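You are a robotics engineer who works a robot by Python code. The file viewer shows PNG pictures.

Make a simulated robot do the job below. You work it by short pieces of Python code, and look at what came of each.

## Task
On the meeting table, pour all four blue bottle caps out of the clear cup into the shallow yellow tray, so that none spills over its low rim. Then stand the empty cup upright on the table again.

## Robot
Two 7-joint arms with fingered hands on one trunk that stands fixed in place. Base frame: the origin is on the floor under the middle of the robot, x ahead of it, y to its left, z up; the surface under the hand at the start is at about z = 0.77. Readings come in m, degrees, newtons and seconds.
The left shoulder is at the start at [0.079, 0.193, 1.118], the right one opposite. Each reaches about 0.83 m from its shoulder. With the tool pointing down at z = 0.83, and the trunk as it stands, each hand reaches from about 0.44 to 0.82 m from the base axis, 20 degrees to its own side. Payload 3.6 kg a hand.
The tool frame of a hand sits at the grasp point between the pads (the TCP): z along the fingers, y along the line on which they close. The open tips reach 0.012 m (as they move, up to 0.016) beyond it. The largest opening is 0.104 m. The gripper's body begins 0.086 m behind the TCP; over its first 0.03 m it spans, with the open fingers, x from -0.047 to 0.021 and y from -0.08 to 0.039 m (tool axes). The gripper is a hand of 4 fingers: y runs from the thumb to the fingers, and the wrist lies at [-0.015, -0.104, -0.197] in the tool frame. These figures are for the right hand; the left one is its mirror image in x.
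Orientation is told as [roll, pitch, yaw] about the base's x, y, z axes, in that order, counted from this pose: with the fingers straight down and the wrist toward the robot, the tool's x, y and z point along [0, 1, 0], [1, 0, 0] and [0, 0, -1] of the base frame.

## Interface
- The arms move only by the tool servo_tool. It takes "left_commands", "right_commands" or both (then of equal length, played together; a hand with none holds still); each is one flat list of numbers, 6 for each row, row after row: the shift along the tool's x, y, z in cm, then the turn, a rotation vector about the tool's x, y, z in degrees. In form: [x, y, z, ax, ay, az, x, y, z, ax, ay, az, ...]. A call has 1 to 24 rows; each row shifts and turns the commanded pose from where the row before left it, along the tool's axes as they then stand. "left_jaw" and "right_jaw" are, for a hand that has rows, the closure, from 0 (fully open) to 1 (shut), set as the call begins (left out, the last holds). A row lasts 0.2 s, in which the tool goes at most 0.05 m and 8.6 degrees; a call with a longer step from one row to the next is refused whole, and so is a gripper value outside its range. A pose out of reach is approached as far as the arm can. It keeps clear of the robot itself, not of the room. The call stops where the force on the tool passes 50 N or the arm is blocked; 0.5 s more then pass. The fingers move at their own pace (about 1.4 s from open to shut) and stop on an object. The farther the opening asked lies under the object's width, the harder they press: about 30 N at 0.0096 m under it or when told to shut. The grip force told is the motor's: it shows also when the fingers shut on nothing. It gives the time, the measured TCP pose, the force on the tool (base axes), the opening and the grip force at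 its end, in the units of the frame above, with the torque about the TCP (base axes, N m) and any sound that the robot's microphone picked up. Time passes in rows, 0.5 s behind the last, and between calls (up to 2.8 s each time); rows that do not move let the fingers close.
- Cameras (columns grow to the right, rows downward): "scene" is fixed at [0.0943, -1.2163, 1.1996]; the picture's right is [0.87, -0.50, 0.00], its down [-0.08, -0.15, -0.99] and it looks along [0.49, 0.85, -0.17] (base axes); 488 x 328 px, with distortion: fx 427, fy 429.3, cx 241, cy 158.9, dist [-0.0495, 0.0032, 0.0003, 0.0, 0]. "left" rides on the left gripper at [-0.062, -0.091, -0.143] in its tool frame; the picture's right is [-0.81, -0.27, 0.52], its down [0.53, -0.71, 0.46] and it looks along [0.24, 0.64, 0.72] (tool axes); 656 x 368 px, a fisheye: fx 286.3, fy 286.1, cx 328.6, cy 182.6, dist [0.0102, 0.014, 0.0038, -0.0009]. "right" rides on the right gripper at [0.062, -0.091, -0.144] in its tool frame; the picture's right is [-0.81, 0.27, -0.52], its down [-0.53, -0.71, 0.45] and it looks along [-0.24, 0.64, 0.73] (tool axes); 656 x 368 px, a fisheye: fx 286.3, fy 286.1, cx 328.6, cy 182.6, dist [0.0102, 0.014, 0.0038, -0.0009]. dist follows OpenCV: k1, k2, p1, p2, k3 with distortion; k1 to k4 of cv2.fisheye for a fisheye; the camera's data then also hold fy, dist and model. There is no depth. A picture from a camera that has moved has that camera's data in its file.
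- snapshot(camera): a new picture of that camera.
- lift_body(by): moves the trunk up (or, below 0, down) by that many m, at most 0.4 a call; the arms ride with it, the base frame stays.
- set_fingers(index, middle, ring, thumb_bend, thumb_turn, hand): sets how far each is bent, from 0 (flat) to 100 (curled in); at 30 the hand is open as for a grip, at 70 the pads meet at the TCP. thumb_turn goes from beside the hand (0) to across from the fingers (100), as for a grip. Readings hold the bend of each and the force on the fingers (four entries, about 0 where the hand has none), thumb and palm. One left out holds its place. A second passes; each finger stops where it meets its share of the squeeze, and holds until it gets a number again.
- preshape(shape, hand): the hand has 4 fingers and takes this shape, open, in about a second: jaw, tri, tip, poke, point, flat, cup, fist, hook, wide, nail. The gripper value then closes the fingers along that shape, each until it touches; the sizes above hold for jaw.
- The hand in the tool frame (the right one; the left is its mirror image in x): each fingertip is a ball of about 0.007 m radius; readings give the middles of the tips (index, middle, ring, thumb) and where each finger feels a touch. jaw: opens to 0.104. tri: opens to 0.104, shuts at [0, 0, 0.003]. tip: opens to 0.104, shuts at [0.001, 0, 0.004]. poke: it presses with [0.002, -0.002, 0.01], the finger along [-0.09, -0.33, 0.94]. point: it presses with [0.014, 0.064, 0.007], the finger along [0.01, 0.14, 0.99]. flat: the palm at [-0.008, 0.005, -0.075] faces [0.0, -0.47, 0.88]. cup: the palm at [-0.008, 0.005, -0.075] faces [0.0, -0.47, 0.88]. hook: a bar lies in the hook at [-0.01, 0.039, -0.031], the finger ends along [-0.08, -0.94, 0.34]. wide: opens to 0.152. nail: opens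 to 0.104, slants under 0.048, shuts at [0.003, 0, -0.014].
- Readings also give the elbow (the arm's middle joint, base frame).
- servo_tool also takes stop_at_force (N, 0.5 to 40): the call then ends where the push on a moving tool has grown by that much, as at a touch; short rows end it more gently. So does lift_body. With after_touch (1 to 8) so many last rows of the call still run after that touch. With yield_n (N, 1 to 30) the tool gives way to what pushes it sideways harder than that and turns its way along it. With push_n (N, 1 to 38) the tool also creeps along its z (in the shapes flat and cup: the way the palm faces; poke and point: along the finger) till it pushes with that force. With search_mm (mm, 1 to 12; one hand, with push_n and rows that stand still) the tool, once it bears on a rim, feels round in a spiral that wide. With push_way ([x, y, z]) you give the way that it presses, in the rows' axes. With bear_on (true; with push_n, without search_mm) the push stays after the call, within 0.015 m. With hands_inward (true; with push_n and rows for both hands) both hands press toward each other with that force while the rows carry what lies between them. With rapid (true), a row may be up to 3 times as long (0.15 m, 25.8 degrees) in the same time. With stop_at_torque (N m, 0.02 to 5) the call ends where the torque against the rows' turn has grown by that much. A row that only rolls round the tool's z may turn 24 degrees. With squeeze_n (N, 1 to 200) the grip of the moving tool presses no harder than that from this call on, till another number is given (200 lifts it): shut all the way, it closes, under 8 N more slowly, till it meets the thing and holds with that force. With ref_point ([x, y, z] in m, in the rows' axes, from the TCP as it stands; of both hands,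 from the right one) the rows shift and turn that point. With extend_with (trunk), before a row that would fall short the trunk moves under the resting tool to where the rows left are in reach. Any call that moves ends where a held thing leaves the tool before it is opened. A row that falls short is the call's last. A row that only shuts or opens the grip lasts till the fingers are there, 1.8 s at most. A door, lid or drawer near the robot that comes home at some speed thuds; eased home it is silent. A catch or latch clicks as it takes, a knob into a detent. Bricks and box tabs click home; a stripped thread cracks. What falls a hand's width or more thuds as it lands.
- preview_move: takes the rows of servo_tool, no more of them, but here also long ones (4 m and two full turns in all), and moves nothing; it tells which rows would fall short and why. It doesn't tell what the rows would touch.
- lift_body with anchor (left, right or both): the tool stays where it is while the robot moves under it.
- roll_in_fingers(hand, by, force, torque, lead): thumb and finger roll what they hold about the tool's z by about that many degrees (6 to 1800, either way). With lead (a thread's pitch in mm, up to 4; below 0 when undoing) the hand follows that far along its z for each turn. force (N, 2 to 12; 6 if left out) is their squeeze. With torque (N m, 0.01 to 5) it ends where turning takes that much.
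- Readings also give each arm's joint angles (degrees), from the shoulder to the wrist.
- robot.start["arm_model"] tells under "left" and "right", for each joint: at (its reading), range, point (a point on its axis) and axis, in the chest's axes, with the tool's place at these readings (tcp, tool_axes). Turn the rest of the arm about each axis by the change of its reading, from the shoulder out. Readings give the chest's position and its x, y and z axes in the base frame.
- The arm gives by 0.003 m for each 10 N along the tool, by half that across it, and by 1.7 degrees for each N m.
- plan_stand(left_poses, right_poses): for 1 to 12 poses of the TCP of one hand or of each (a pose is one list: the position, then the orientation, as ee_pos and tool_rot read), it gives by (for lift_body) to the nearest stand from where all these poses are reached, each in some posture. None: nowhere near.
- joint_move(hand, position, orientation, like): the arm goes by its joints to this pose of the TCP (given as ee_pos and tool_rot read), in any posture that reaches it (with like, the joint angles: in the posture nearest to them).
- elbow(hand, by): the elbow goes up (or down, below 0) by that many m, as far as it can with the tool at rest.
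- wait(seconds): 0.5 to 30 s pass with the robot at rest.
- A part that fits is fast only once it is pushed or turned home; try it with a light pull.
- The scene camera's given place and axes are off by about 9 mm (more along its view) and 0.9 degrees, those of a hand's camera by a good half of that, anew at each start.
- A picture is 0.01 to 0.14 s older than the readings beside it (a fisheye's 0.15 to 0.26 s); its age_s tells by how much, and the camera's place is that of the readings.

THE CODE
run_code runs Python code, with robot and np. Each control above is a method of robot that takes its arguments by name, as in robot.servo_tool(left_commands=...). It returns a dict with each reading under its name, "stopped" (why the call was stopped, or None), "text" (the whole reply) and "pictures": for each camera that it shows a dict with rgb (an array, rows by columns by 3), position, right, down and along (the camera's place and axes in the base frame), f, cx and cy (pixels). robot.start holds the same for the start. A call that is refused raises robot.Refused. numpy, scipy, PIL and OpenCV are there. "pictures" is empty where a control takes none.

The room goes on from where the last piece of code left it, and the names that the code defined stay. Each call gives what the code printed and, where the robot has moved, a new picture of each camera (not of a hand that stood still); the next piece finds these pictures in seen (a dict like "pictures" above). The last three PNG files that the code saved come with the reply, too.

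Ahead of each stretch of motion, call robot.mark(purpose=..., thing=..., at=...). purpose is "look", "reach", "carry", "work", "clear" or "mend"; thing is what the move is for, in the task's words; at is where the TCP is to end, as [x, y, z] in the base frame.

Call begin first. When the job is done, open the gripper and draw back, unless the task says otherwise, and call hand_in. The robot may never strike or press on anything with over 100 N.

Request:
begin()

```text
The code runs in /workdir/runs/start0.
t: 0.0
left_ee_pos: [0.5336, 0.1323, 1.111]
left_tool_rot: [0.0, 0.0, -0.1]
left_ft_force: [0.1, 0.1, -0.6]
left_moment: [0.0, -0.02, 0.01]
left_finger_gap: 0.1037
left_grasp_force: 0.0
left_shape: jaw
left_bend: [30.0, 30.0, 30.0, 30.0, 97.0]
left_finger forces: [0.0, 0.0, 0.1, 0.0, 0.0, 0.0]
left_fingertips: [[-0.0051, 0.0585, 0.0033], [0.0106, 0.0588, 0.0041], [0.0281, 0.0603, 0.0], [0.0003, -0.0593, 0.0019]]
left_joint angles: [116.2, 33.1, -44.7, 107.9, 59.7, -115.2, 53.6]
left_elbow: [0.3486, 0.346, 1.1122]
right_ee_pos: [0.4952, -0.2993, 1.1837]
right_tool_rot: [-0.1, -0.1, 0.0]
right_ft_force: [-0.3, 0.2, 0.2]
right_moment: [0.0, 0.03, 0.0]
right_finger_gap: 0.1036
right_grasp_force: 0.0
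right_shape: jaw
right_bend: [30.0, 30.0, 30.0, 30.0, 97.0]
right_finger forces: [0.0, 0.0, 0.0, 0.0, 0.0, 0.0]
right_fingertips: [[0.0064, 0.0575, 0.003], [-0.0108, 0.0583, 0.0043], [-0.028, 0.0582, 0.0004], [0.0, -0.059, 0.0024]]
right_joint angles: [123.6, 55.3, -37.4, 101.5, -105.8, 114.9, -146.3]
right_elbow: [0.2708, -0.4414, 1.1466]
trunk travel left (down, up): [-0.35, 0.186]
chest position: [0.0626, 0.001, 1.1273]
chest axes: [[0.8515, 0.0003, -0.5243], [-0.0004, 1.0, 0.0], [0.5243, 0.0002, 0.8515]]
at 0 s; pictures: scene, right, left
```

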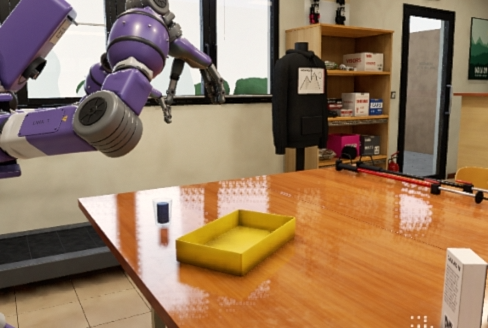

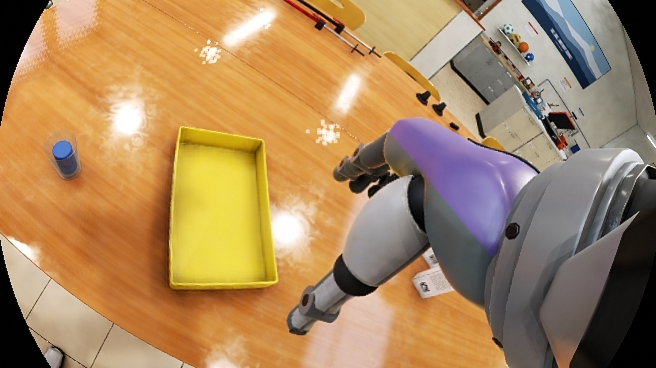

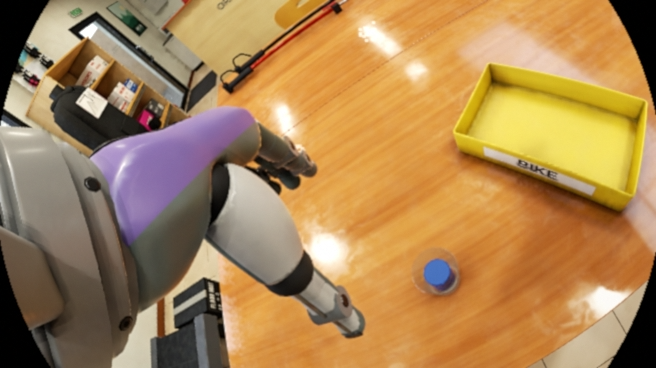

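```python
import numpy as np, cv2
from PIL import Image
S=robot.start
print(S.keys())
for k,p in S['pictures'].items():
    print(k,{a:(b if a!='rgb' else b.shape) for a,b in p.items()})
print(S['arm_model'])
def crop(p,box,s,name):
    im=Image.fromarray(p['rgb']).crop(box); im=im.resize((im.width*s,im.height*s),Image.BICUBIC); im.save(name)
P=S['pictures']
crop(P['scene'],(130,170,310,290),6,'a.png')
crop(P['right'],(30,110,110,200),10,'b.png')
crop(P['left'],(395,230,485,310),10,'c.png')
```

```text
dict_keys(['stopped', 'text', 't', 'left_ee_pos', 'left_tool_rot', 'left_ft_force', 'left_moment', 'left_finger_gap', 'left_grasp_force', 'left_shape', 'left_bend', 'left_finger forces', 'left_fingertips', 'left_joint angles', 'left_elbow', 'right_ee_pos', 'right_tool_rot', 'right_ft_force', 'right_moment', 'right_finger_gap', 'right_grasp_force', 'right_shape', 'right_bend', 'right_finger forces', 'right_fingertips', 'right_joint angles', 'right_elbow', 'trunk travel left (down, up)', 'chest position', 'chest axes', 'pictures', 'arm_model'])
scene {'position': array([ 0.0943, -1.2163,  1.1996]), 'right': array([ 0.8674, -0.4975,  0.    ]), 'down': array([-0.0839, -0.1463, -0.9857]), 'along': array([ 0.4904,  0.855 , -0.1687]), 'f': 427.0, 'cx': 241.0, 'cy': 158.9, 'fy': 429.3, 'dist': array([-0.0495,  0.0032,  0.0003,  0.    ,  0.    ]), 'model': 'radial', 'age_s': 0.121, 'rgb': (328, 488, 3)}
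right {'position': array([ 0.4022, -0.2374,  1.3283]), 'right': array([ 0.2754, -0.8102,  0.5174]), 'down': array([-0.7119, -0.5336, -0.4567]), 'along': array([ 0.6461, -0.2425, -0.7237]), 'f': 286.3, 'cx': 328.6, 'cy': 182.6, 'fy': 286.1, 'dist': array([ 0.0102,  0.014 ,  0.0038, -0.0009]), 'model': 'fisheye', 'age_s': 0.246, 'rgb': (368, 656, 3)}
left {'position': array([0.4439, 0.0683, 1.2534]), 'right': array([-0.2758, -0.8107, -0.5164]), 'down': array([-0.7129,  0.5328, -0.4559]), 'along': array([ 0.6448,  0.2424, -0.7249]), 'f': 286.3, 'cx': 328.6, 'cy': 182.6, 'fy': 286.1, 'dist': array([ 0.0102,  0.014 ,  0.0038, -0.0009]), 'model': 'fisheye', 'age_s': 0.195, 'rgb': (368, 656, 3)}
{'left': {'at': [116.19, 33.15, -44.74, 107.87, 59.7, -115.17, 53.63], 'range': [[-66.0, 170.0], [-23.0, 147.0], [-147.0, 147.0], [2.0, 144.0], [-164.0, 164.0], [-115.0, 115.0], [-172.0, 172.0]], 'point': [[0.02, 0.1246, 0.0], [0.02, 0.1926, 0.0], [0.0903, 0.2438, 0.0346], [0.2553, 0.346, 0.1388], [0.258, 0.2888, 0.2167], [0.2189, 0.1461, 0.3449], [0.2701, 0.1461, 0.3249]], 'axis': [[0.0, -1.0, 0.0], [-0.4413, 0.0, 0.8974], [-0.7513, -0.5468, -0.3695], [0.6592, -0.5947, -0.4603], [0.2001, 0.7287, -0.6549], [-0.2933, -0.5932, -0.7497], [-0.9312, -0.0002, 0.3645]], 'slides': [False, False, False, False, False, False, False], 'tcp': [0.4112, 0.1311, 0.2317], 'tool_axes': [[-0.0003, 1.0, -0.0002], [0.8515, 0.0004, 0.5243], [0.5243, 0.0, -0.8515]]}, 'right': {'at': [123.64, 55.26, -37.43, 101.53, -105.85, 114.93, -146.29], 'range': [[-66.0, 170.0], [-23.0, 147.0], [-147.0, 147.0], [2.0, 144.0], [-164.0, 164.0], [-115.0, 115.0], [-172.0, 172.0]], 'point': [[0.02, -0.1246, 0.0], [0.02, -0.1926, 0.0], [0.0644, -0.2695, 0.0295], [0.1673, -0.4389, 0.1258], [0.1698, -0.414, 0.2192], [0.1466, -0.3154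, 0.3868], [0.1978, -0.3153, 0.3668]], 'axis': [[0.0, -1.0, 0.0], [0.554, 0.0, -0.8325], [0.4743, -0.8218, 0.3157], [-0.88, -0.4525, 0.1444], [-0.1185, 0.5036, 0.8558], [-0.2022, 0.8316, -0.5173], [0.9315, 0.0002, -0.3637]], 'slides': [False, False, False, False, False, False, False], 'tcp': [0.339, -0.3003, 0.2738], 'tool_axes': [[-0.0004, 1.0, -0.0004], [0.851, 0.0006, 0.5251], [0.5251, -0.0002, -0.851]]}}
at 0 s; pictures: a.png, b.png, c.png
```

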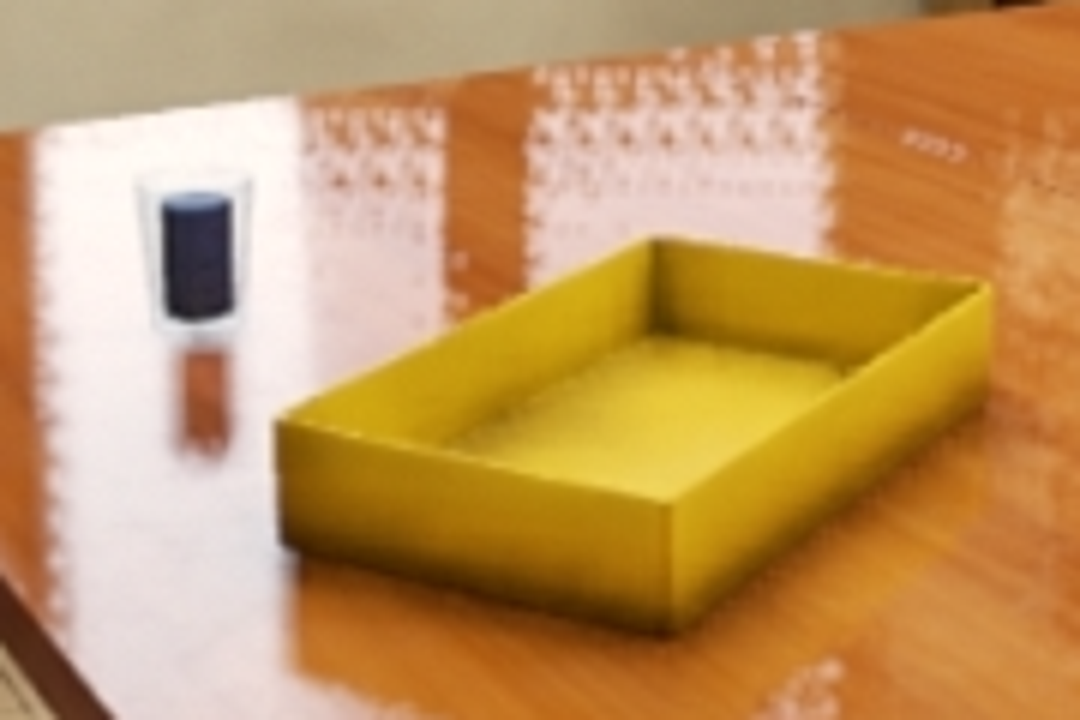

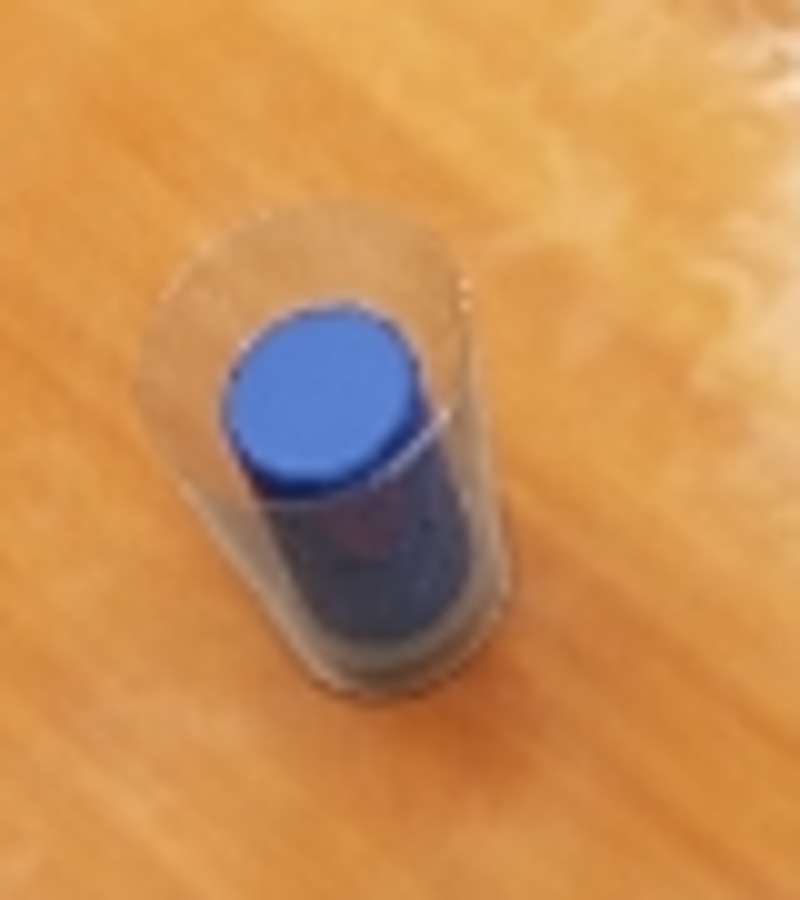

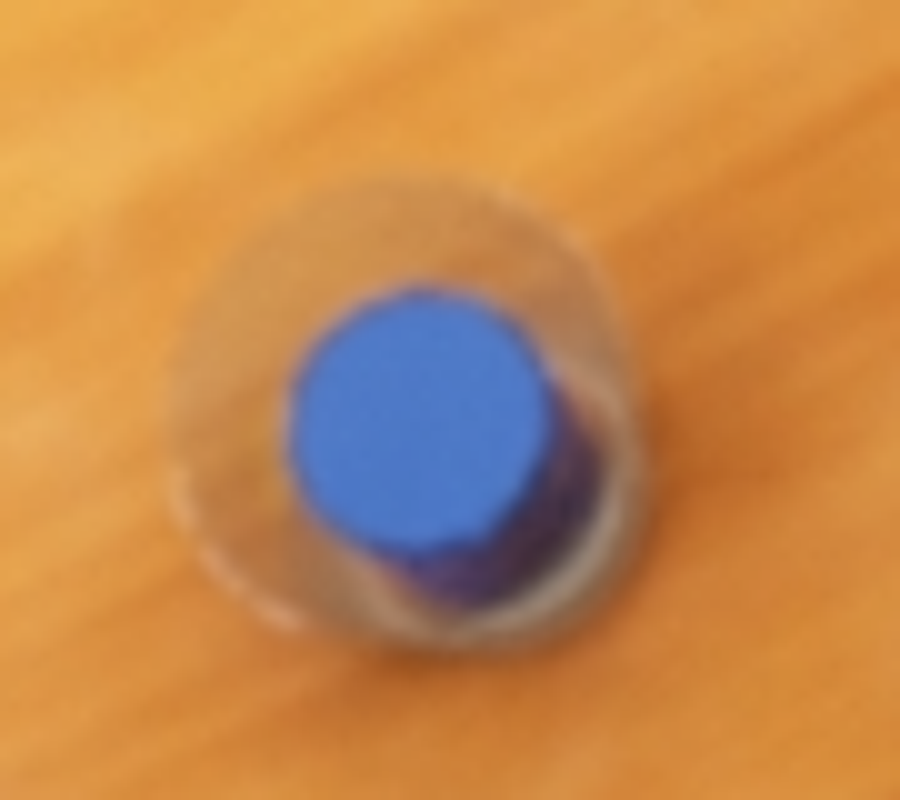

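```python
def ray(p,u,v):
    K=np.array([[p['f'],0,p['cx']],[0,p['fy'],p['cy']],[0,0,1.]])
    pt=np.array([[[u,v]]],float)
    if p['model']=='fisheye': n=cv2.fisheye.undistortPoints(pt,K,np.array(p['dist'],float))[0,0]
    else: n=cv2.undistortPoints(pt,K,np.array(p['dist'],float))[0,0]
    d=n[0]*p['right']+n[1]*p['down']+p['along']; return np.array(p['position']),d/np.linalg.norm(d)
def proj(p,X):
    X=np.atleast_2d(X)-p['position']; c=np.stack([X@p['right'],X@p['down'],X@p['along']],1)
    K=np.array([[p['f'],0,p['cx']],[0,p['fy'],p['cy']],[0,0,1.]])
    if p['model']=='fisheye':
        r=np.hypot(c[:,0],c[:,1]); th=np.arctan2(r,c[:,2]); k=p['dist']
        td=th*(1+k[0]*th**2+k[1]*th**4+k[2]*th**6+k[3]*th**8)
        return np.stack([p['f']*td*c[:,0]/r+p['cx'],p['fy']*td*c[:,1]/r+p['cy']],1)
    return cv2.projectPoints(c,np.zeros(3),np.zeros(3),K,np.array(p['dist'],float))[0][:,0]
def tri(rs):
    A=np.zeros((3,3));b=np.zeros(3)
    for o,d in rs:
        M=np.eye(3)-np.outer(d,d);A+=M;b+=M@o
    X=np.linalg.solve(A,b); return X,[round(float(np.linalg.norm(np.cross(X-o,d))),4) for o,d in rs]
def onz(p,u,v,z):
    o,d=ray(p,u,v); return o+d*(z-o[2])/d[2]
np.set_printoptions(precision=4,suppress=True)
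sc=lambda u,v:(130+(u+.5)/6-.5,170+(v+.5)/6-.5)
rc=lambda u,v:(30+(u+.5)/10-.5,110+(v+.5)/10-.5)
lc=lambda u,v:(395+(u+.5)/10-.5,230+(v+.5)/10-.5)
print('cap top',tri([ray(P['scene'],*sc(197,201)),ray(P['right'],*rc(320,392)),ray(P['left'],*lc(420,418))]))
print('cap top LR',tri([ray(P['right'],*rc(320,392)),ray(P['left'],*lc(420,418))]))
print('rim',tri([ray(P['scene'],*sc(196,183)),ray(P['right'],*rc(303,352)),ray(P['left'],*lc(396,402))]))
crop(P['right'],(150,110,300,310),5,'a.png')
crop(P['left'],(440,50,656,230),5,'b.png')
```

```text
cap top (array([0.5567, 0.1076, 0.8179]), [0.0056, 0.0031, 0.0052])
cap top LR (array([0.5561, 0.1035, 0.8295]), [0.0015, 0.0015])
rim (array([0.5574, 0.1093, 0.8281]), [0.0062, 0.0037, 0.0059])
at 0 s; pictures: a.png, b.png
```

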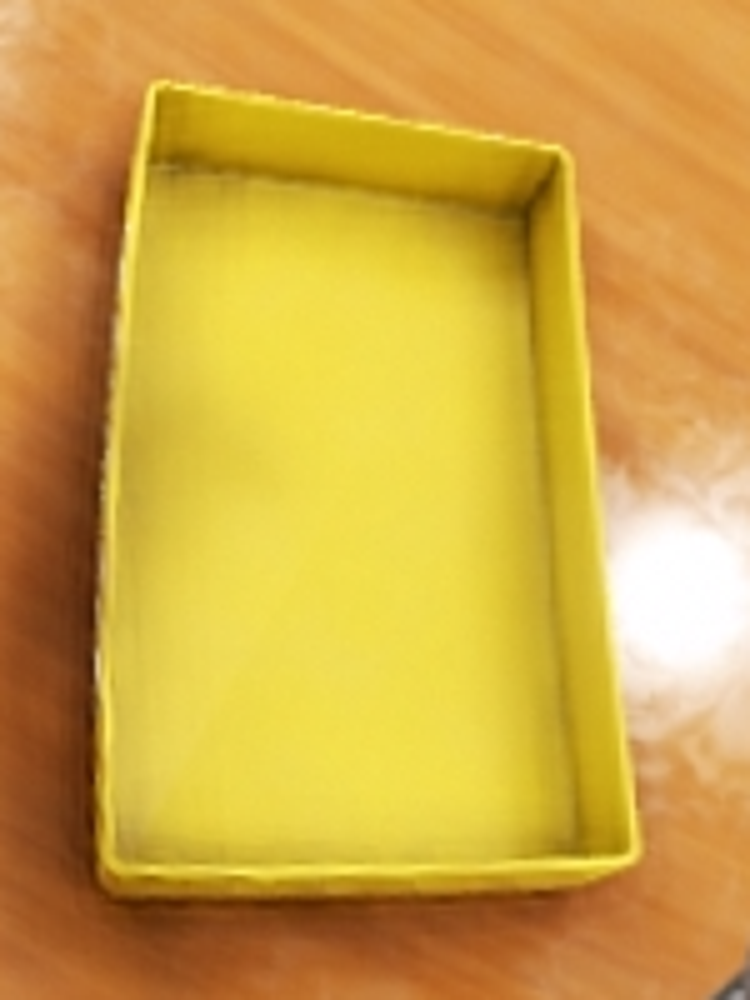

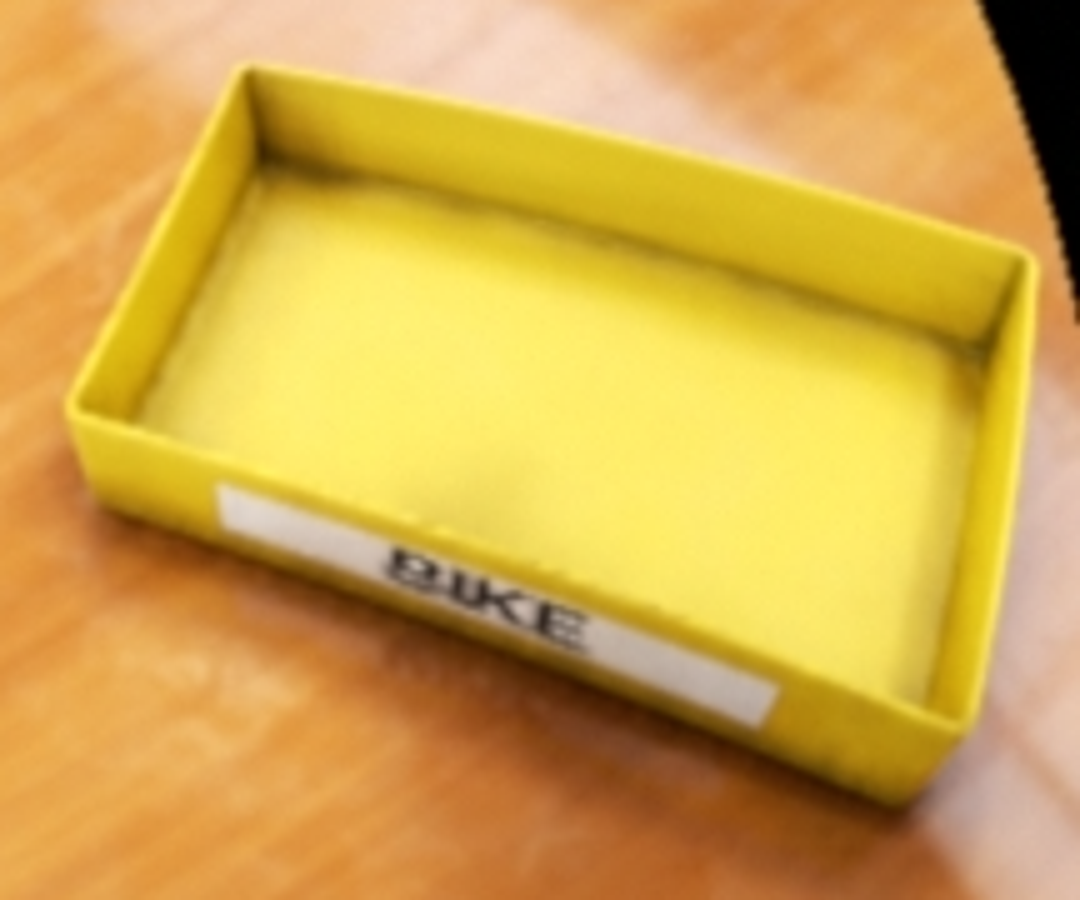

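```python
rt=lambda u,v:(150+(u+.5)/5-.5,110+(v+.5)/5-.5)
lt=lambda u,v:(440+(u+.5)/5-.5,50+(v+.5)/5-.5)
C={'farleft':(sc(652,240),rt(157,85),lt(72,408)),
   'farright':(sc(988,286),rt(567,152),lt(245,66)),
   'nearright':(sc(670,505),rt(636,860),lt(1033,258)),
   'nearleft':(sc(280,420),rt(108,868),lt(967,727))}
for k,(a,b,c) in C.items():
    print(k,tri([ray(P['scene'],*a),ray(P['right'],*b),ray(P['left'],*c)]),tri([ray(P['right'],*b),ray(P['left'],*c)]))
print('bottom nearleft',tri([ray(P['scene'],*sc(282,546)),ray(P['right'],*rt(108,895)),ray(P['left'],*lt(900,808))]),tri([ray(P['right'],*rt(108,895)),ray(P['left'],*lt(900,808))]))
print('floor farright',tri([ray(P['scene'],*sc(980,400)),ray(P['right'],*rt(527,218)),ray(P['left'],*lt(262,160))]),tri([ray(P['right'],*rt(527,218)),ray(P['left'],*lt(262,160))]))
for X in [0.5567,0.1076,0.8179],[0.556,0.105,0.77]:
    print(proj(P['scene'],np.array(X)), np.linalg.norm(np.array(X)-P['scene']['position']), (np.array(X)-P['scene']['position'])@P['scene']['along'])
```

```text
farleft (array([ 0.7619, -0.0496,  0.8103]), [0.0105, 0.0023, 0.009]) (array([ 0.7604, -0.051 ,  0.8211]), [0.0031, 0.0031])
farright (array([ 0.859 , -0.2184,  0.8144]), [0.0085, 0.0005, 0.0082]) (array([ 0.8575, -0.218 ,  0.8221]), [0.0036, 0.0036])
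nearright (array([ 0.5758, -0.3874,  0.8137]), [0.0067, 0.0029, 0.0073]) (array([ 0.5745, -0.381 ,  0.8271]), [0.0026, 0.0026])
nearleft (array([ 0.4767, -0.2186,  0.8117]), [0.0054, 0.0048, 0.0068]) (array([ 0.477 , -0.2147,  0.8276]), [0.0021, 0.0021])
bottom nearleft (array([ 0.4763, -0.2184,  0.7523]), [0.0045, 0.0024, 0.0051]) (array([ 0.4775, -0.2166,  0.7618]), [0.002, 0.002])
floor farright (array([ 0.8579, -0.2185,  0.7558]), [0.0107, 0.0012, 0.0096]) (array([ 0.8567, -0.2181,  0.7656]), [0.0039, 0.0039])
[[163.8795 202.1839]] 1.4533478110899674 1.42308825
[[164.4081 216.2889]] 1.4640890478382795 1.4286027
at 0 s; pictures: none, as the robot has not moved
```

```python
from scipy.spatial.transform import Rotation as Rot
from scipy.optimize import least_squares
def pert(p,e):
    q=dict(p); R=Rot.from_rotvec(np.radians(e[3:])).as_matrix()
    q['position']=p['position']+e[:3]
    for k in('right','down','along'): q[k]=R@p[k]
    return q
names=['scene','right','left']
def tray_pts(x):
    cx,cy,a,L,W,zt,h=x
    u=np.array([np.cos(a),np.sin(a),0]);v=np.array([-np.sin(a),np.cos(a),0]);c=np.array([cx,cy,zt+h])
    return {'farleft':c+u*L/2+v*W/2,'farright':c+u*L/2-v*W/2,'nearright':c-u*L/2-v*W/2,'nearleft':c-u*L/2+v*W/2}
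def res(x):
    cams=[pert(P[n],x[6*i:6*i+6]) for i,n in enumerate(names)]
    T=tray_pts(x[18:25]); h=x[24]; zt=x[23]; r=[]
    for k,obs in C.items():
        for c,o in zip(cams,obs): r+=list((proj(c,T[k])[0]-o)/0.6)
    dz=np.array([0,0,h])
    for c,o in zip(cams,[sc(282,548),rt(108,895),lt(900,808)]): r+=list((proj(c,T['nearleft']-dz)[0]-o)/1.0)
    r+=list((proj(cams[0],T['nearright']-dz)[0]-sc(672,634))/0.8)
    r+=list((proj(cams[2],T['farleft']-dz)[0]-lt(98,508))/1.0)
    cx,cy,zc,zr=x[25:29]
    for c,o in zip(cams,[sc(197,201),rc(320,392),lc(420,418)]): r+=list((proj(c,np.array([cx,cy,zc]))[0]-o)/0.4)
    for c,o in zip(cams,[sc(196,183),rc(303,352),lc(396,402)]): r+=list((proj(c,np.array([cx,cy,zr]))[0]-o)/0.6)
    for c,o in zip(cams,[sc(199,330),rc(400,590),lc(497,503)]): r+=list((proj(c,np.array([cx,cy,zt]))[0]-o)/1.2)
    for i,(s,a) in enumerate([(0.006,0.55),(0.003,0.32),(0.003,0.32)]): r+=list(x[6*i:6*i+3]/s)+list(x[6*i+3:6*i+6]/a)
    r.append((zt-0.77)/0.01)
    return np.array(r)
x0=np.r_[np.zeros(18),0.667,-0.216,0.52,0.33,0.195,0.765,0.06,0.556,0.105,0.83,0.84]
sol=least_squares(res,x0,x_scale='jac'); x=sol.x
sd=np.sqrt(np.diag(np.linalg.inv(sol.jac.T@sol.jac)))
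print(x[:18].reshape(3,6)); print('tray',x[18:25],sd[18:25]); print('cup',x[25:],sd[25:]); print(sol.cost, np.round(sol.fun,1))
cams={n:pert(P[n],x[6*i:6*i+6]) for i,n in enumerate(names)}
zt=x[23]; TR=x[18:25].copy()
for n,uv in [('left',(228,360)),('left',(220,120)),('left',(520,366)),('left',(640,290)),('scene',(78,199)),('scene',(175,327)),('right',(0,233)),('right',(190,366)),('scene',(470,262)),('right',(432,283))]:
    print(n,uv,onz(cams[n],*uv,zt))
# rim radius
for n,f,pts in [('left',lc,[(165,410),(400,168),(625,400),(300,630),(510,198),(180,500)]),('right',rc,[(133,380),(340,198),(468,300),(300,503),(445,420),(170,295)])]:
    print(n,[round(float(np.linalg.norm(onz(cams[n],*f(*q),x[28])[:2]-x[25:27])),4) for q in pts])
for n,f,pts in [('left',lc,[(650,490),(480,655),(600,610)]),('right',rc,[(380,700),(510,590),(310,680)])]:
    print(n,[round(float(np.linalg.norm(onz(cams[n],*f(*q),zt)[:2]-x[25:27])),4) for q in pts])
print(robot.preview_move(left_commands=[0,0,5,0,0,0]))
```

```text
[[ 0.0002  0.0013  0.0038  0.6621 -0.0691 -0.2423]
 [ 0.0007 -0.0003  0.0026  0.1685 -0.1516  0.1484]
 [-0.0007 -0.0001 -0.0032  0.0808 -0.0396 -0.0977]]
tray [ 0.6672 -0.2149  0.5313  0.3252  0.1938  0.765   0.0591] [0.0032 0.0027 0.0039 0.0022 0.0013 0.0039 0.0014]
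cup [0.5547 0.1032 0.8367 0.849 ] [0.0029 0.0032 0.0042 0.0042]
10.06714255798467 [ 0.4 -0.6 -0.5  0.1 -0.1  0.8 -0.3  0.5  0.1 -0.1  0.1 -0.  -0.  -1.2
  0.1  0.1 -0.3 -0.1 -0.  -0.3  0.8  0.3 -0.4  0.8  0.4  0.1 -0.4 -0.5
  0.5 -0.3 -0.3  1.6  0.1 -1.8 -0.1  0.6 -0.3 -0.3 -0.4  0.1 -0.  -0.7
  0.2  0.1  0.9 -0.   0.3 -0.3 -0.3 -0.3  0.2 -0.5  0.   0.2  0.6  1.2
 -0.1 -0.4  0.2 -0.1  0.9  0.5 -0.5  0.5 -0.2 -0.  -1.1  0.3 -0.1 -0.3
 -0.5]
left (228, 360) [0.5776 0.6312 0.765 ]
left (220, 120) [1.5406 0.5969 0.765 ]
left (520, 366) [0.3702 0.0585 0.765 ]
left (640, 290) [ 0.3599 -0.1599  0.765 ]
scene (78, 199) [0.3645 0.6051 0.765 ]
scene (175, 327) [ 0.3559 -0.5103  0.765 ]
right (0, 233) [0.364  0.1291 0.765 ]
right (190, 366) [ 0.3647 -0.3079  0.765 ]
scene (470, 262) [ 1.1263 -0.6167  0.765 ]
right (432, 283) [ 0.7983 -0.8576  0.765 ]
left [0.0351, 0.0346, 0.0321, 0.035, 0.0328, 0.0348]
right [0.0344, 0.0349, 0.0333, 0.0322, 0.034, 0.0329]
left [0.0257, 0.0267, 0.0264]
right [0.0262, 0.0259, 0.0271]
{'stopped': None, 'text': 'every row is in reach\nleft fingertips at the last pose, as now bent (base frame): [[0.592, 0.125, 1.057], [0.593, 0.142, 1.056], [0.594, 0.159, 1.06], [0.475, 0.131, 1.058]]', 'every row is in reach': '', 'left fingertips at the last pose, as now bent (base frame)': [[0.592, 0.125, 1.057], [0.593, 0.142, 1.056], [0.594, 0.159, 1.06], [0.475, 0.131, 1.058]], 'pictures': {}}
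at 0 s; pictures: scene
```

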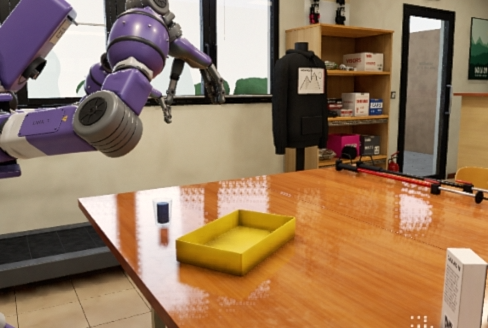

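```python
AM=S['arm_model']['left']
CH_p=np.array(S['chest position']); CH_R=np.array(S['chest axes']).T
q0=np.array(AM['at']); lim=np.array(AM['range']); JP=np.array(AM['point']); JA=np.array(AM['axis']); JA/=np.linalg.norm(JA,axis=1)[:,None]
T0p=np.array(AM['tcp']); T0R=np.array(AM['tool_axes']).T
def rv(v): return Rot.from_rotvec(v).as_matrix()
def fk(q,chp=None,chR=None):
    chp=CH_p if chp is None else chp; chR=CH_R if chR is None else chR
    R=np.eye(3);t=np.zeros(3);pts=[];axs=[]
    for i in range(7):
        pts.append(R@JP[i]+t); axs.append(R@JA[i])
        Ri=rv(JA[i]*np.radians(q[i]-q0[i])); ti=JP[i]-Ri@JP[i]
        t=R@ti+t; R=R@Ri
    return chR@(R@T0p+t)+chp, chR@R@T0R, np.array(pts)@chR.T+chp, np.array(axs)@chR.T
R0=np.array([[0,1,0],[1,0,0],[0,0,-1.]]).T
def rpy2R(r): return Rot.from_euler('xyz',r,degrees=True).as_matrix()@R0
def R2rpy(R): return Rot.from_matrix(R@R0.T).as_euler('xyz',degrees=True)
def ik(p,R,q,it=60):
    q=q.copy()
    for _ in range(it):
        pp,RR,pts,axs=fk(q)
        e=np.r_[p-pp,0.3*Rot.from_matrix(R@RR.T).as_rotvec()]
        if np.linalg.norm(e)<2e-4: break
        J=np.vstack([np.cross(axs,pp-pts).T,0.3*axs.T])
        mid=(q-lim.mean(1))/((lim[:,1]-lim[:,0])/2)
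        W=np.diag(1/(1+20*np.maximum(0,np.abs(mid)-0.7)/0.3))
        dq=W@J.T@np.linalg.solve(J@W@J.T+1e-4*np.eye(6),e)
        q=np.clip(q+np.degrees(dq)*min(1,0.3/np.abs(dq).max()),lim[:,0],lim[:,1])
    return q,np.linalg.norm(e)
print(fk(q0)[0],fk(q0)[2])
def graspR(yaw,pitch):
    # tool z: heading yaw (deg from +x, ccw), pitched down; tool x points down
    y,a=np.radians([yaw,pitch])
    z=np.array([np.cos(y)*np.cos(a),np.sin(y)*np.cos(a),-np.sin(a)])
    yy=np.array([-np.sin(y),np.cos(y),0]); return np.stack([np.cross(yy,z),yy,z],1)
def interp(p0,Ra,p1,Rb,n):
    w=Rot.from_matrix(Rb@Ra.T).as_rotvec()
    return [(p0+(p1-p0)*s,rv(w*s)@Ra) for s in np.linspace(0,1,n+1)[1:]]
def follow(path,q):
    qs=[];em=0
    for p,R in path:
        q,e=ik(p,R,q);qs.append(q);em=max(em,e)
    return np.array(qs),em
cup=np.array([0.5547,0.1032,0.765])
pS=np.array(S['left_ee_pos']);RS=rpy2R(S['left_tool_rot'])
for yaw in(-30,-50,-70,-90):
  for pit in(15,30):
    Rg=graspR(yaw,pit); pg=cup+[0,0,0.055]
    qs,em=follow(interp(pS,RS,pg,Rg,20),q0); f=fk(qs[-1])
    print(yaw,pit,R2rpy(Rg).round(0),qs[-1].round(0),round(em,4),'elbow',f[2][3].round(3),'wrist',f[2][5].round(3))
```

```text
[0.5342 0.1323 1.109 ] [[0.0796 0.1256 1.1168]
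 [0.0796 0.1936 1.1168]
 [0.1575 0.2448 1.1094]
 [0.3526 0.3471 1.1116]
 [0.3958 0.2899 1.1766]
 [0.4298 0.1472 1.3062]
 [0.4629 0.1472 1.2623]]
-30 15 [-75.   0.  60.] [ 21.  -9.  -9. 115. -37. -30. 106.] 0.0001 elbow [0.05  0.139 0.81 ] wrist [0.334 0.11  0.857]
-30 30 [-60.   0.  60.] [ 30.   5. -22. 119. -33. -60. 107.] 0.0001 elbow [0.099 0.21  0.805] wrist [0.348 0.102 0.906]
-50 15 [-75.   0.  40.] [ 24. -10.   6. 114.  30. -35.  42.] 0.0001 elbow [0.068 0.143 0.808] wrist [0.35  0.185 0.857]
-50 30 [-60.   0.  40.] [ 28.  -6.   0. 120.   8. -51.  56.] 0.0001 elbow [0.089 0.159 0.806] wrist [0.36  0.173 0.906]
-70 15 [-75.   0.  20.] [ 36. -14.  23. 106.  54. -64.  13.] 0.0 elbow [0.131 0.128 0.815] wrist [0.39  0.25  0.857]
-70 30 [-60.   0.  20.] [ 37. -11.  16. 113.  36. -68.  22.] 0.0 elbow [0.137 0.143 0.813] wrist [0.396 0.235 0.906]
-90 15 [-75.   0.   0.] [ 53. -14.  37.  90.  54. -90.  -0.] 0.0 elbow [0.211 0.136 0.838] wrist [0.45  0.298 0.857]
-90 30 [-60.   0.   0.] [ 51. -12.  29.  99.  44. -90.   2.] 0.0 elbow [0.206 0.143 0.835] wrist [0.45  0.281 0.906]
at 0 s; pictures: none, as the robot has not moved
```

```python
def rows(p0,Ra,path):
    out=[]
    for p,R in path:
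        out+=list(Ra.T@(p-p0)*100)+list(np.degrees(Rot.from_matrix(Ra.T@R).as_rotvec())); p0,Ra=p,R
    return [float(round(v,4)) for v in out]
Rz=lambda a: rv(np.array([0,0,np.radians(a)])); Ry=lambda a: rv(np.array([0,np.radians(a),0]))
HG=0.057; RIM=0.084; RR=0.034
def pourpose(lip,h,th,yaw,pit,lam):
    # h heading of the pour, th tilt; lip = lowest point of the cup's rim
    Rc=Rz(h)@Ry(th)
    R=Rc@graspR(-lam,pit)
    return lip-Rc@np.array([RR,0,RIM-HG]),R
camT=np.array([-0.062,-0.091,-0.143]); wrT=np.array([0.015,-0.104,-0.197])
def mk(yaw,pit,lam,h1,h2,thmax=135,lipxy=(0.665,-0.20)):
    Rg=graspR(yaw,pit); pg=cup+[0,0,HG]
    pre=pg-0.09*Rg[:,2]
    path=[(pre,Rg),(pg,Rg),(pg+[0,0,0.09],Rg)]
    path=interp(pS,RS,pre,Rg,4)+path[1:]
    L=np.array([*lipxy,0.765])
    path+=interp(*path[-1],*pourpose(L+[0,0,0.13],h1,50,yaw,pit,lam),3)
    for th,hz in[(70,0.10),(90,0.078),(105,0.068),(120,0.062),(thmax,0.06)]:
        path.append(pourpose(L+[0,0,hz],h1+(h2-h1)*(th-50)/(thmax-50),th,yaw,pit,lam))
    return path
for cfg in[(-60,18,-20,-85,-130),(-60,18,-20,-95,-150),(-60,18,-10,-85,-150),(-50,18,-20,-90,-110),(-70,18,-20,-100,-140)]:
    path=mk(*cfg); print(cfg)
    q=q0;pp,Rp=pS,RS
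    for i,(p,R) in enumerate(path):
        qs,em=follow(interp(pp,Rp,p,R,4),q);q=qs[-1];pp,Rp=p,R
        if i in(4,8,10,12,13): print('  ',i,q.round(0),round(em,4),'el',fk(q)[2][3].round(2),'wr',(p+R@wrT).round(3),'cam',(p+R@camT).round(3))
    print(robot.preview_move(left_commands=rows(pS,RS,path))['text'])
```

```text
(-60, 18, -20, -85, -130)
   4 [ 31. -17.  18. 113.  42. -54.  21.] 0.0 el [0.11 0.11 0.82] wr [0.369 0.217 0.869] cam [0.417 0.159 0.925]
   8 [ 76. -22. -33.  72. -23. -72.  63.] 0.0001 el [0.29 0.06 0.93] wr [ 0.494 -0.115  1.045] cam [ 0.539 -0.197  1.03 ]
   10 [ 89. -23. -50.  50. -18. -68.  40.] 0.0002 el [0.32 0.05 0.98] wr [ 0.503 -0.173  1.022] cam [ 0.523 -0.238  0.956]
   12 [ 92. -23. -72.  46. -19. -64.  30.] 0.0002 el [0.32 0.05 0.99] wr [ 0.47  -0.203  0.972] cam [ 0.494 -0.237  0.886]
   13 [ 90. -21. -79.  49. -27. -61.  25.] 0.0 el [0.32 0.05 0.97] wr [ 0.45  -0.202  0.938] cam [ 0.483 -0.222  0.851]
every row is in reach
left fingertips at the last pose, as now bent (base frame): [[0.696, -0.252, 0.874], [0.701, -0.245, 0.889], [0.703, -0.24, 0.906], [0.631, -0.158, 0.852]]
(-60, 18, -20, -95, -150)
   4 [ 31. -17.  18. 113.  42. -54.  21.] 0.0 el [0.11 0.11 0.82] wr [0.369 0.217 0.869] cam [0.417 0.159 0.925]
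   8 [ 76. -21. -28.  72. -14. -66.  49.] 0.0001 el [0.3  0.07 0.93] wr [ 0.511 -0.086  1.045] cam [ 0.541 -0.175  1.03 ]
   10 [ 83. -20. -41.  59. -12. -59.  18.] 0.0 el [0.32 0.07 0.96] wr [ 0.515 -0.133  1.022] cam [ 0.518 -0.201  0.956]
   12 [ 77. -17. -49.  64. -21. -46.  -4.] 0.0 el [0.3  0.08 0.92] wr [ 0.479 -0.142  0.972] cam [ 0.491 -0.182  0.886]
   13 [ 71. -14. -50.  68. -27. -35. -15.] 0.0 el [0.28 0.09 0.9 ] wr [ 0.462 -0.129  0.938] cam [ 0.487 -0.158  0.851]
every row is in reach
left fingertips at the last pose, as now bent (base frame): [[0.677, -0.259, 0.874], [0.684, -0.255, 0.889], [0.687, -0.25, 0.906], [0.648, -0.148, 0.852]]
(-60, 18, -10, -85, -150)
   4 [ 31. -17.  18. 113.  42. -54.  21.] 0.0 el [0.11 0.11 0.82] wr [0.369 0.217 0.869] cam [0.417 0.159 0.925]
   8 [ 80. -21. -29.  69. -11. -75.  54.] 0.0001 el [0.31 0.07 0.95] wr [ 0.52  -0.096  1.065] cam [ 0.553 -0.182  1.046]
   10 [ 96. -23. -49.  43.  -0. -66.  25.] 0.0 el [0.34 0.05 1.01] wr [ 0.534 -0.159  1.048] cam [ 0.533 -0.221  0.976]
   12 [ 88. -20. -60.  53. -13. -58.   5.] 0.0 el [0.32 0.06 0.97] wr [ 0.486 -0.177  0.995] cam [ 0.493 -0.205  0.904]
   13 [ 80. -16. -60.  62. -24. -49.  -6.] 0.0 el [0.31 0.08 0.93] wr [ 0.46  -0.162  0.956] cam [ 0.482 -0.179  0.865]
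every row is in reach
left fingertips at the last pose, as now bent (base frame): [[0.684, -0.257, 0.867], [0.692, -0.253, 0.882], [0.695, -0.251, 0.899], [0.64, -0.149, 0.859]]
(-50, 18, -20, -90, -110)
   4 [ 25. -15.   9. 116.  28. -41.  37.] 0.0 el [0.08 0.11 0.81] wr [0.352 0.183 0.869] cam [0.41  0.134 0.925]
   8 [ 76. -20. -32.  72. -17. -70.  58.] 0.0001 el [0.3  0.07 0.93] wr [ 0.502 -0.1    1.045] cam [ 0.54  -0.186  1.03 ]
   10 [ 98. -23. -67.  44.  -4. -73.  55.] 0.0002 el [0.34 0.05 1.02] wr [ 0.501 -0.193  1.022] cam [ 0.529 -0.255  0.956]
   12 [102. -23. -90.  35.  -1. -78.  45.] 0.1957 el [0.34 0.04 1.02] wr [ 0.478 -0.256  0.972] cam [ 0.51  -0.282  0.886]
   13 [ 97. -23. -90.  30. -14. -79.  35.] 0.2502 el [0.33 0.04 1.  ] wr [ 0.463 -0.276  0.938] cam [ 0.501 -0.283  0.851]
left hand would fall short: row 12, 13, 14 (row 12: joint 2 at its end (1 is at the shoulder); short by 0.009 m and 12.0 degrees; no clear posture reaches the last pose from here; it does with the tool turned by [-18.0, 2.0, -24.0] degrees about the base axes; with extend_with the robot looks for a place from which the rows are in reach)
left fingertips at the last pose, as now bent (base frame): [[0.712, -0.238, 0.874], [0.714, -0.23, 0.889], [0.714, -0.225, 0.906], [0.618, -0.172, 0.852]]
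(-70, 18, -20, -100, -140)
   4 [ 39. -19.  27. 108.  47. -69.  11.] 0.0 el [0.14 0.11 0.82] wr [0.391 0.248 0.869] cam [0.429 0.182 0.925]
   8 [ 75. -22. -23.  72. -10. -64.  40.] 0.0 el [0.3  0.07 0.93] wr [ 0.521 -0.073  1.045] cam [ 0.544 -0.164  1.03 ]
   10 [ 83. -21. -40.  58. -15. -60.  20.] 0.0 el [0.31 0.06 0.96] wr [ 0.512 -0.138  1.022] cam [ 0.518 -0.206  0.956]
   12 [ 79. -20. -52.  58. -28. -52.   7.] 0.0 el [0.3  0.06 0.94] wr [ 0.473 -0.167  0.972] cam [ 0.49  -0.204  0.886]
   13 [ 74. -18. -55.  61. -39. -45.   2.] 0.0 el [0.29 0.07 0.92] wr [ 0.452 -0.165  0.938] cam [ 0.482 -0.19   0.851]
every row is in reach
left fingertips at the last pose, as now bent (base frame): [[0.687, -0.256, 0.874], [0.693, -0.25, 0.889], [0.695, -0.246, 0.906], [0.639, -0.152, 0.852]]
at 0 s; pictures: scene
```

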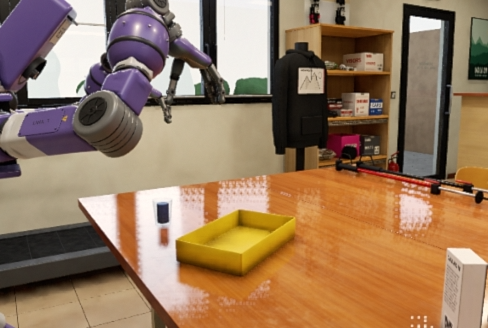

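```python
YAW,PIT,LAM=-60,18,-10
Rg=graspR(YAW,PIT); pg=cup+[0,0,HG]; pre=pg-0.085*Rg[:,2]
def ease(p0,Ra,p1,Rb,n):
    w=Rot.from_matrix(Rb@Ra.T).as_rotvec(); s=np.linspace(0,1,n+1)[1:]; s=s*s*(3-2*s)
    return [(p0+(p1-p0)*k,rv(w*k)@Ra) for k in s]
def chk(r):
    a=np.array(r).reshape(-1,6); print(len(a),'rows; max step',np.linalg.norm(a[:,:3],axis=1).max().round(2),np.linalg.norm(a[:,3:],axis=1).max().round(2))
path=ease(pS,RS,pre,Rg,15); r=rows(pS,RS,path); chk(r)
pv=robot.preview_move(left_commands=r); print(pv['text'])
assert 'every row is in reach' in pv['text']
robot.mark(purpose='reach',thing='clear cup',at=[float(v) for v in pg])
o=robot.servo_tool(left_commands=r,left_jaw=0); print(o['text']); cmd=path[-1]
```

```text
15 rows; max step 2.66 7.71
every row is in reach
left fingertips at the last pose, as now bent (base frame): [[0.567, 0.197, 0.852], [0.565, 0.201, 0.835], [0.562, 0.21, 0.82], [0.464, 0.141, 0.846]]
t: 3.5
left_ee_pos: [0.5143, 0.1717, 0.8463]
left_tool_rot: [-71.9, -0.1, 30.1]
left_ft_force: [-0.1, -0.2, 0.0]
left_moment: [0.03, 0.04, 0.0]
left_finger_gap: 0.1037
left_grasp_force: 0.0
left_shape: jaw
left_bend: [30.0, 30.0, 30.0, 30.0, 97.0]
left_finger forces: [0.0, 0.0, 0.0, 0.1, 0.0, 0.0]
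left_fingertips: [[-0.0051, 0.0585, 0.0033], [0.0106, 0.0588, 0.0041], [0.0281, 0.0603, 0.0], [0.0003, -0.0593, 0.0019]]
left_joint angles: [20.7, 44.1, -10.5, 120.9, 21.0, -20.8, 98.0]
left_elbow: [0.0647, 0.4066, 0.888]
right_ee_pos: [0.4951, -0.2994, 1.1838]
right_tool_rot: [-0.1, -0.1, 0.0]
right_ft_force: [-0.1, -0.8, -0.6]
right_moment: [0.02, -0.01, 0.05]
right_finger_gap: 0.1036
right_grasp_force: 0.0
right_shape: jaw
right_bend: [30.0, 30.0, 30.0, 30.0, 97.0]
right_finger forces: [0.0, 0.0, 0.0, 0.1, 0.0, 0.1]
right_fingertips: [[0.0064, 0.0575, 0.003], [-0.0108, 0.0583, 0.0043], [-0.028, 0.0582, 0.0004], [0.0, -0.059, 0.0024]]
right_joint angles: [123.6, 55.2, -37.4, 101.5, -105.9, 114.9, -146.3]
right_elbow: [0.2708, -0.4414, 1.1466]
left joints allow a turn about the tool's z of: [360.0, -130.0]
trunk travel left (down, up): [-0.35, 0.186]
chest position: [0.0625, 0.0009, 1.1273]
chest axes: [[0.8516, 0.0, -0.5242], [0.0, 1.0, 0.0001], [0.5242, 0.0, 0.8516]]
at 4 s; pictures: scene, left
```

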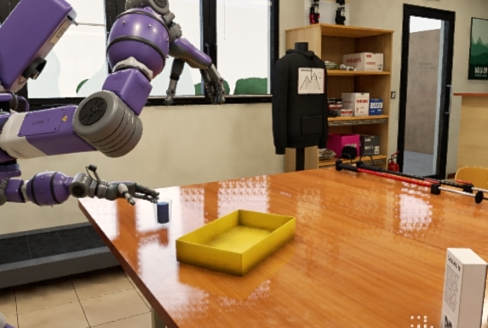

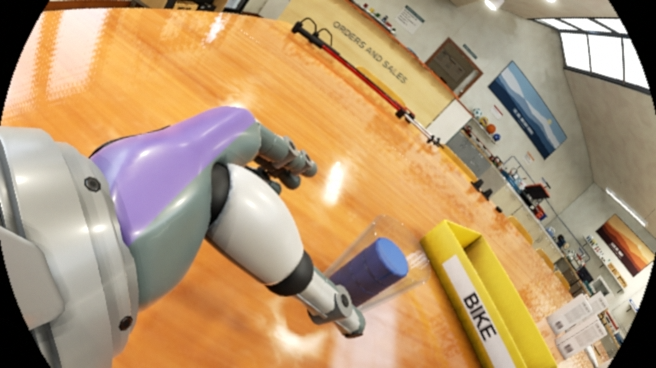

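```python
pl=seen['left']; print({k:v for k,v in pl.items() if k!='rgb'})
def circ(c,r,n=60): 
    a=np.linspace(0,2*np.pi,n); return np.stack([c[0]+r*np.cos(a),c[1]+r*np.sin(a),np.full(n,c[2])],1)
def overlay(p,curves,box,s,name,cam=None):
    im=np.array(Image.fromarray(p['rgb']).crop(box).resize(((box[2]-box[0])*s,(box[3]-box[1])*s),Image.BICUBIC))
    for c in curves:
        uv=(proj(cam or p,c)-box[:2]+.5)*s-.5
        for u in uv: cv2.circle(im,(int(round(u[0])),int(round(u[1]))),1,(0,255,0),-1)
    Image.fromarray(im).save(name)
crop(pl,(310,200,450,330),7,'a.png')
overlay(pl,[circ(cup+[0,0,.084],.034),circ(cup,.025),circ(cup+[0,0,.0717],.0195)],np.array((310,200,450,330)),7,'b.png')
crop(seen['scene'],(60,150,220,250),6,'c.png')
```

```text
{'position': array([0.377 , 0.2253, 0.9511]), 'right': array([ 0.1327, -0.7824,  0.6084]), 'down': array([-0.479 , -0.588 , -0.6519]), 'along': array([ 0.8677, -0.205 , -0.4528]), 'f': 286.3, 'cx': 328.6, 'cy': 182.6, 'fy': 286.1, 'dist': array([ 0.0102,  0.014 ,  0.0038, -0.0009]), 'model': 'fisheye', 'age_s': 0.181}
at 4 s; pictures: a.png, b.png, c.png
```

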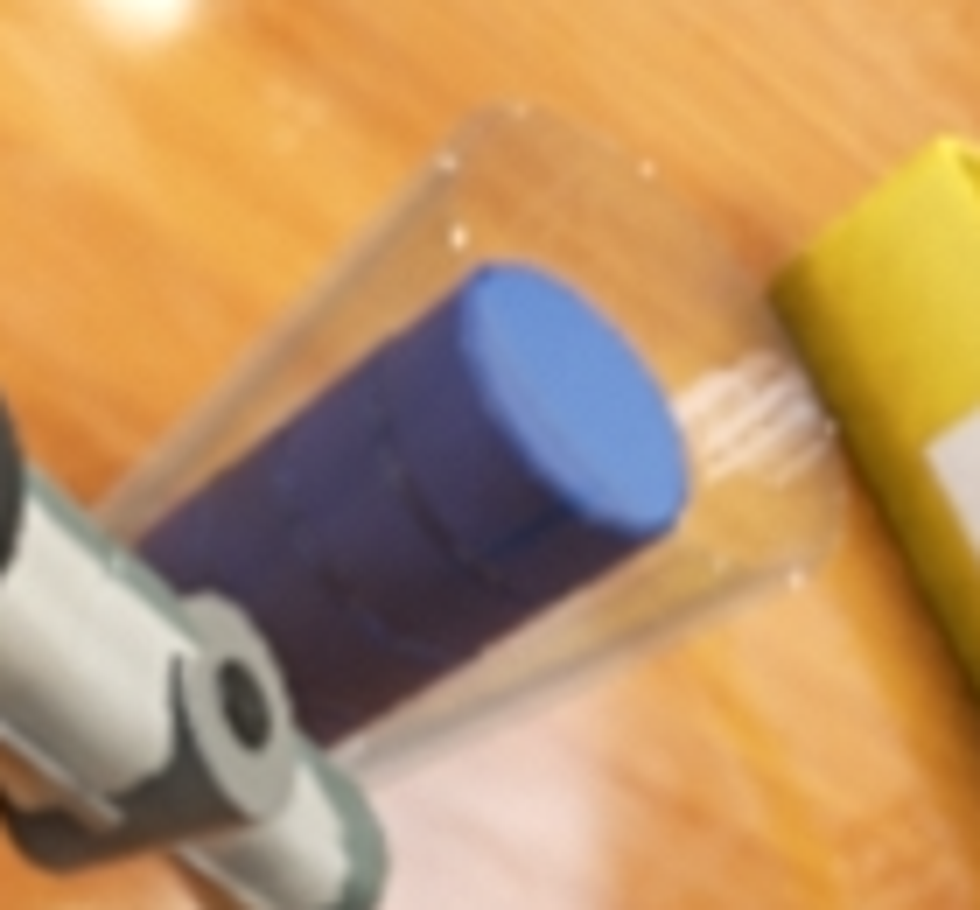

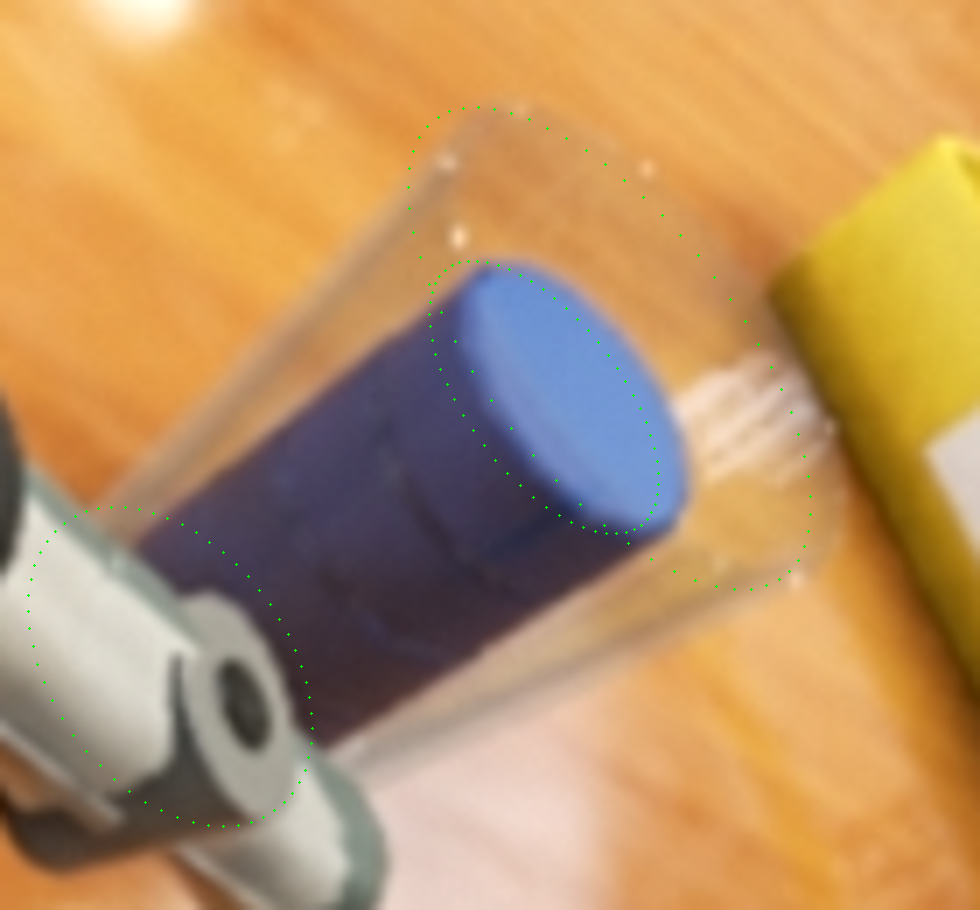

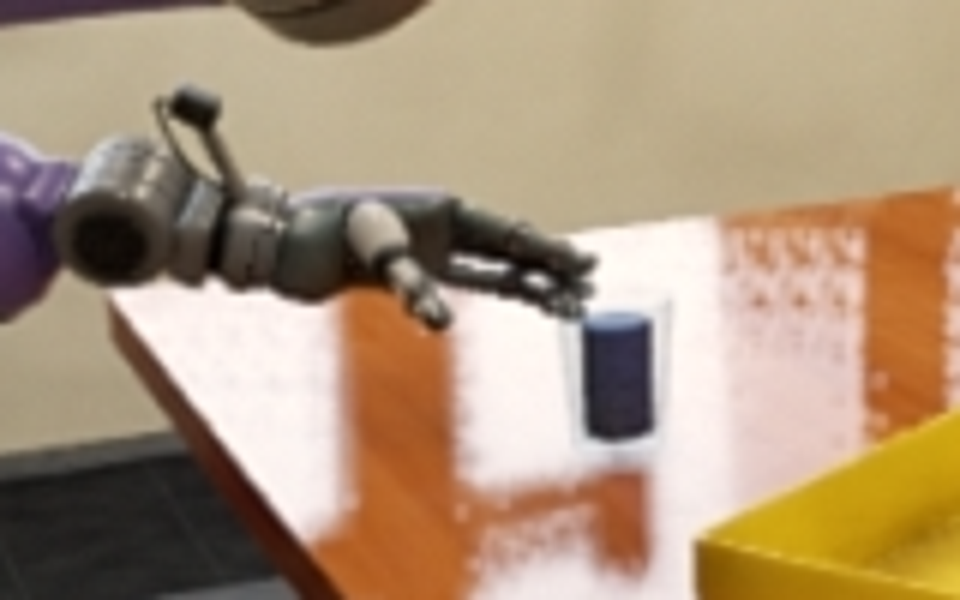

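```python
l2=lambda u,v:(310+(u+.5)/7-.5,200+(v+.5)/7-.5)
Rnow=rpy2R(o['left_tool_rot']); pnow=np.array(o['left_ee_pos'])
def cam2(e,p=None,R=None):
    M=(Rnow if R is None else R)@RS.T
    return pert(pl if p is None else p,np.r_[M@e[:3],M@e[3:]])
def res2(x):
    r=list(res(x[:29])); c=pert(cam2(x[12:18]),x[29:35]); cx,cy,zc,zr=x[25:29]
    r+=list((proj(c,np.array([cx,cy,zc]))[0]-l2(573,397))/0.5)
    r+=list((proj(c,np.array([cx,cy,zr]))[0]-l2(643,343))/1.0)
    T=tray_pts(x[18:25])
    r+=list((proj(c,T['farleft'])[0]-l2(945,137))/1.0)
    r+=list((proj(c,T['farleft']-[0,0,x[24]])[0]-l2(768,295))/1.0)
    r+=list(x[29:32]/0.001)+list(x[32:35]/0.15)
    return np.array(r)
sol=least_squares(res2,np.r_[x,np.zeros(6)],x_scale='jac'); x2=sol.x
sd=np.sqrt(np.diag(np.linalg.inv(sol.jac.T@sol.jac)))
print(x2[:18].reshape(3,6)); print('tray',x2[18:25],sd[18:25]); print('cup',x2[25:29],sd[25:29]); print(sol.cost,sol.fun[-14:])
cup=np.array([x2[25],x2[26],x2[23]]); TR=x2[18:25].copy()
```

```text
[[ 0.001   0.0039  0.0054  0.6775 -0.1088 -0.2767]
 [ 0.001  -0.0008  0.0036  0.1458 -0.2111  0.1113]
 [ 0.0002 -0.0018 -0.0019  0.0159 -0.0429 -0.1472]]
tray [ 0.6669 -0.216   0.5305  0.3236  0.1929  0.7687  0.0591] [0.0031 0.0016 0.0036 0.0018 0.0012 0.0022 0.0012]
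cup [0.555  0.1006 0.8403 0.8521] [0.0028 0.0017 0.0018 0.0018]
12.09378720304654 [-0.1358 -0.1013  0.181  -0.1852  0.0937  0.9618 -0.6277 -0.6932  0.2609
  0.4024 -0.1666  0.3839  0.1469  0.2999]
at 4 s; pictures: none, as the robot has not moved
```

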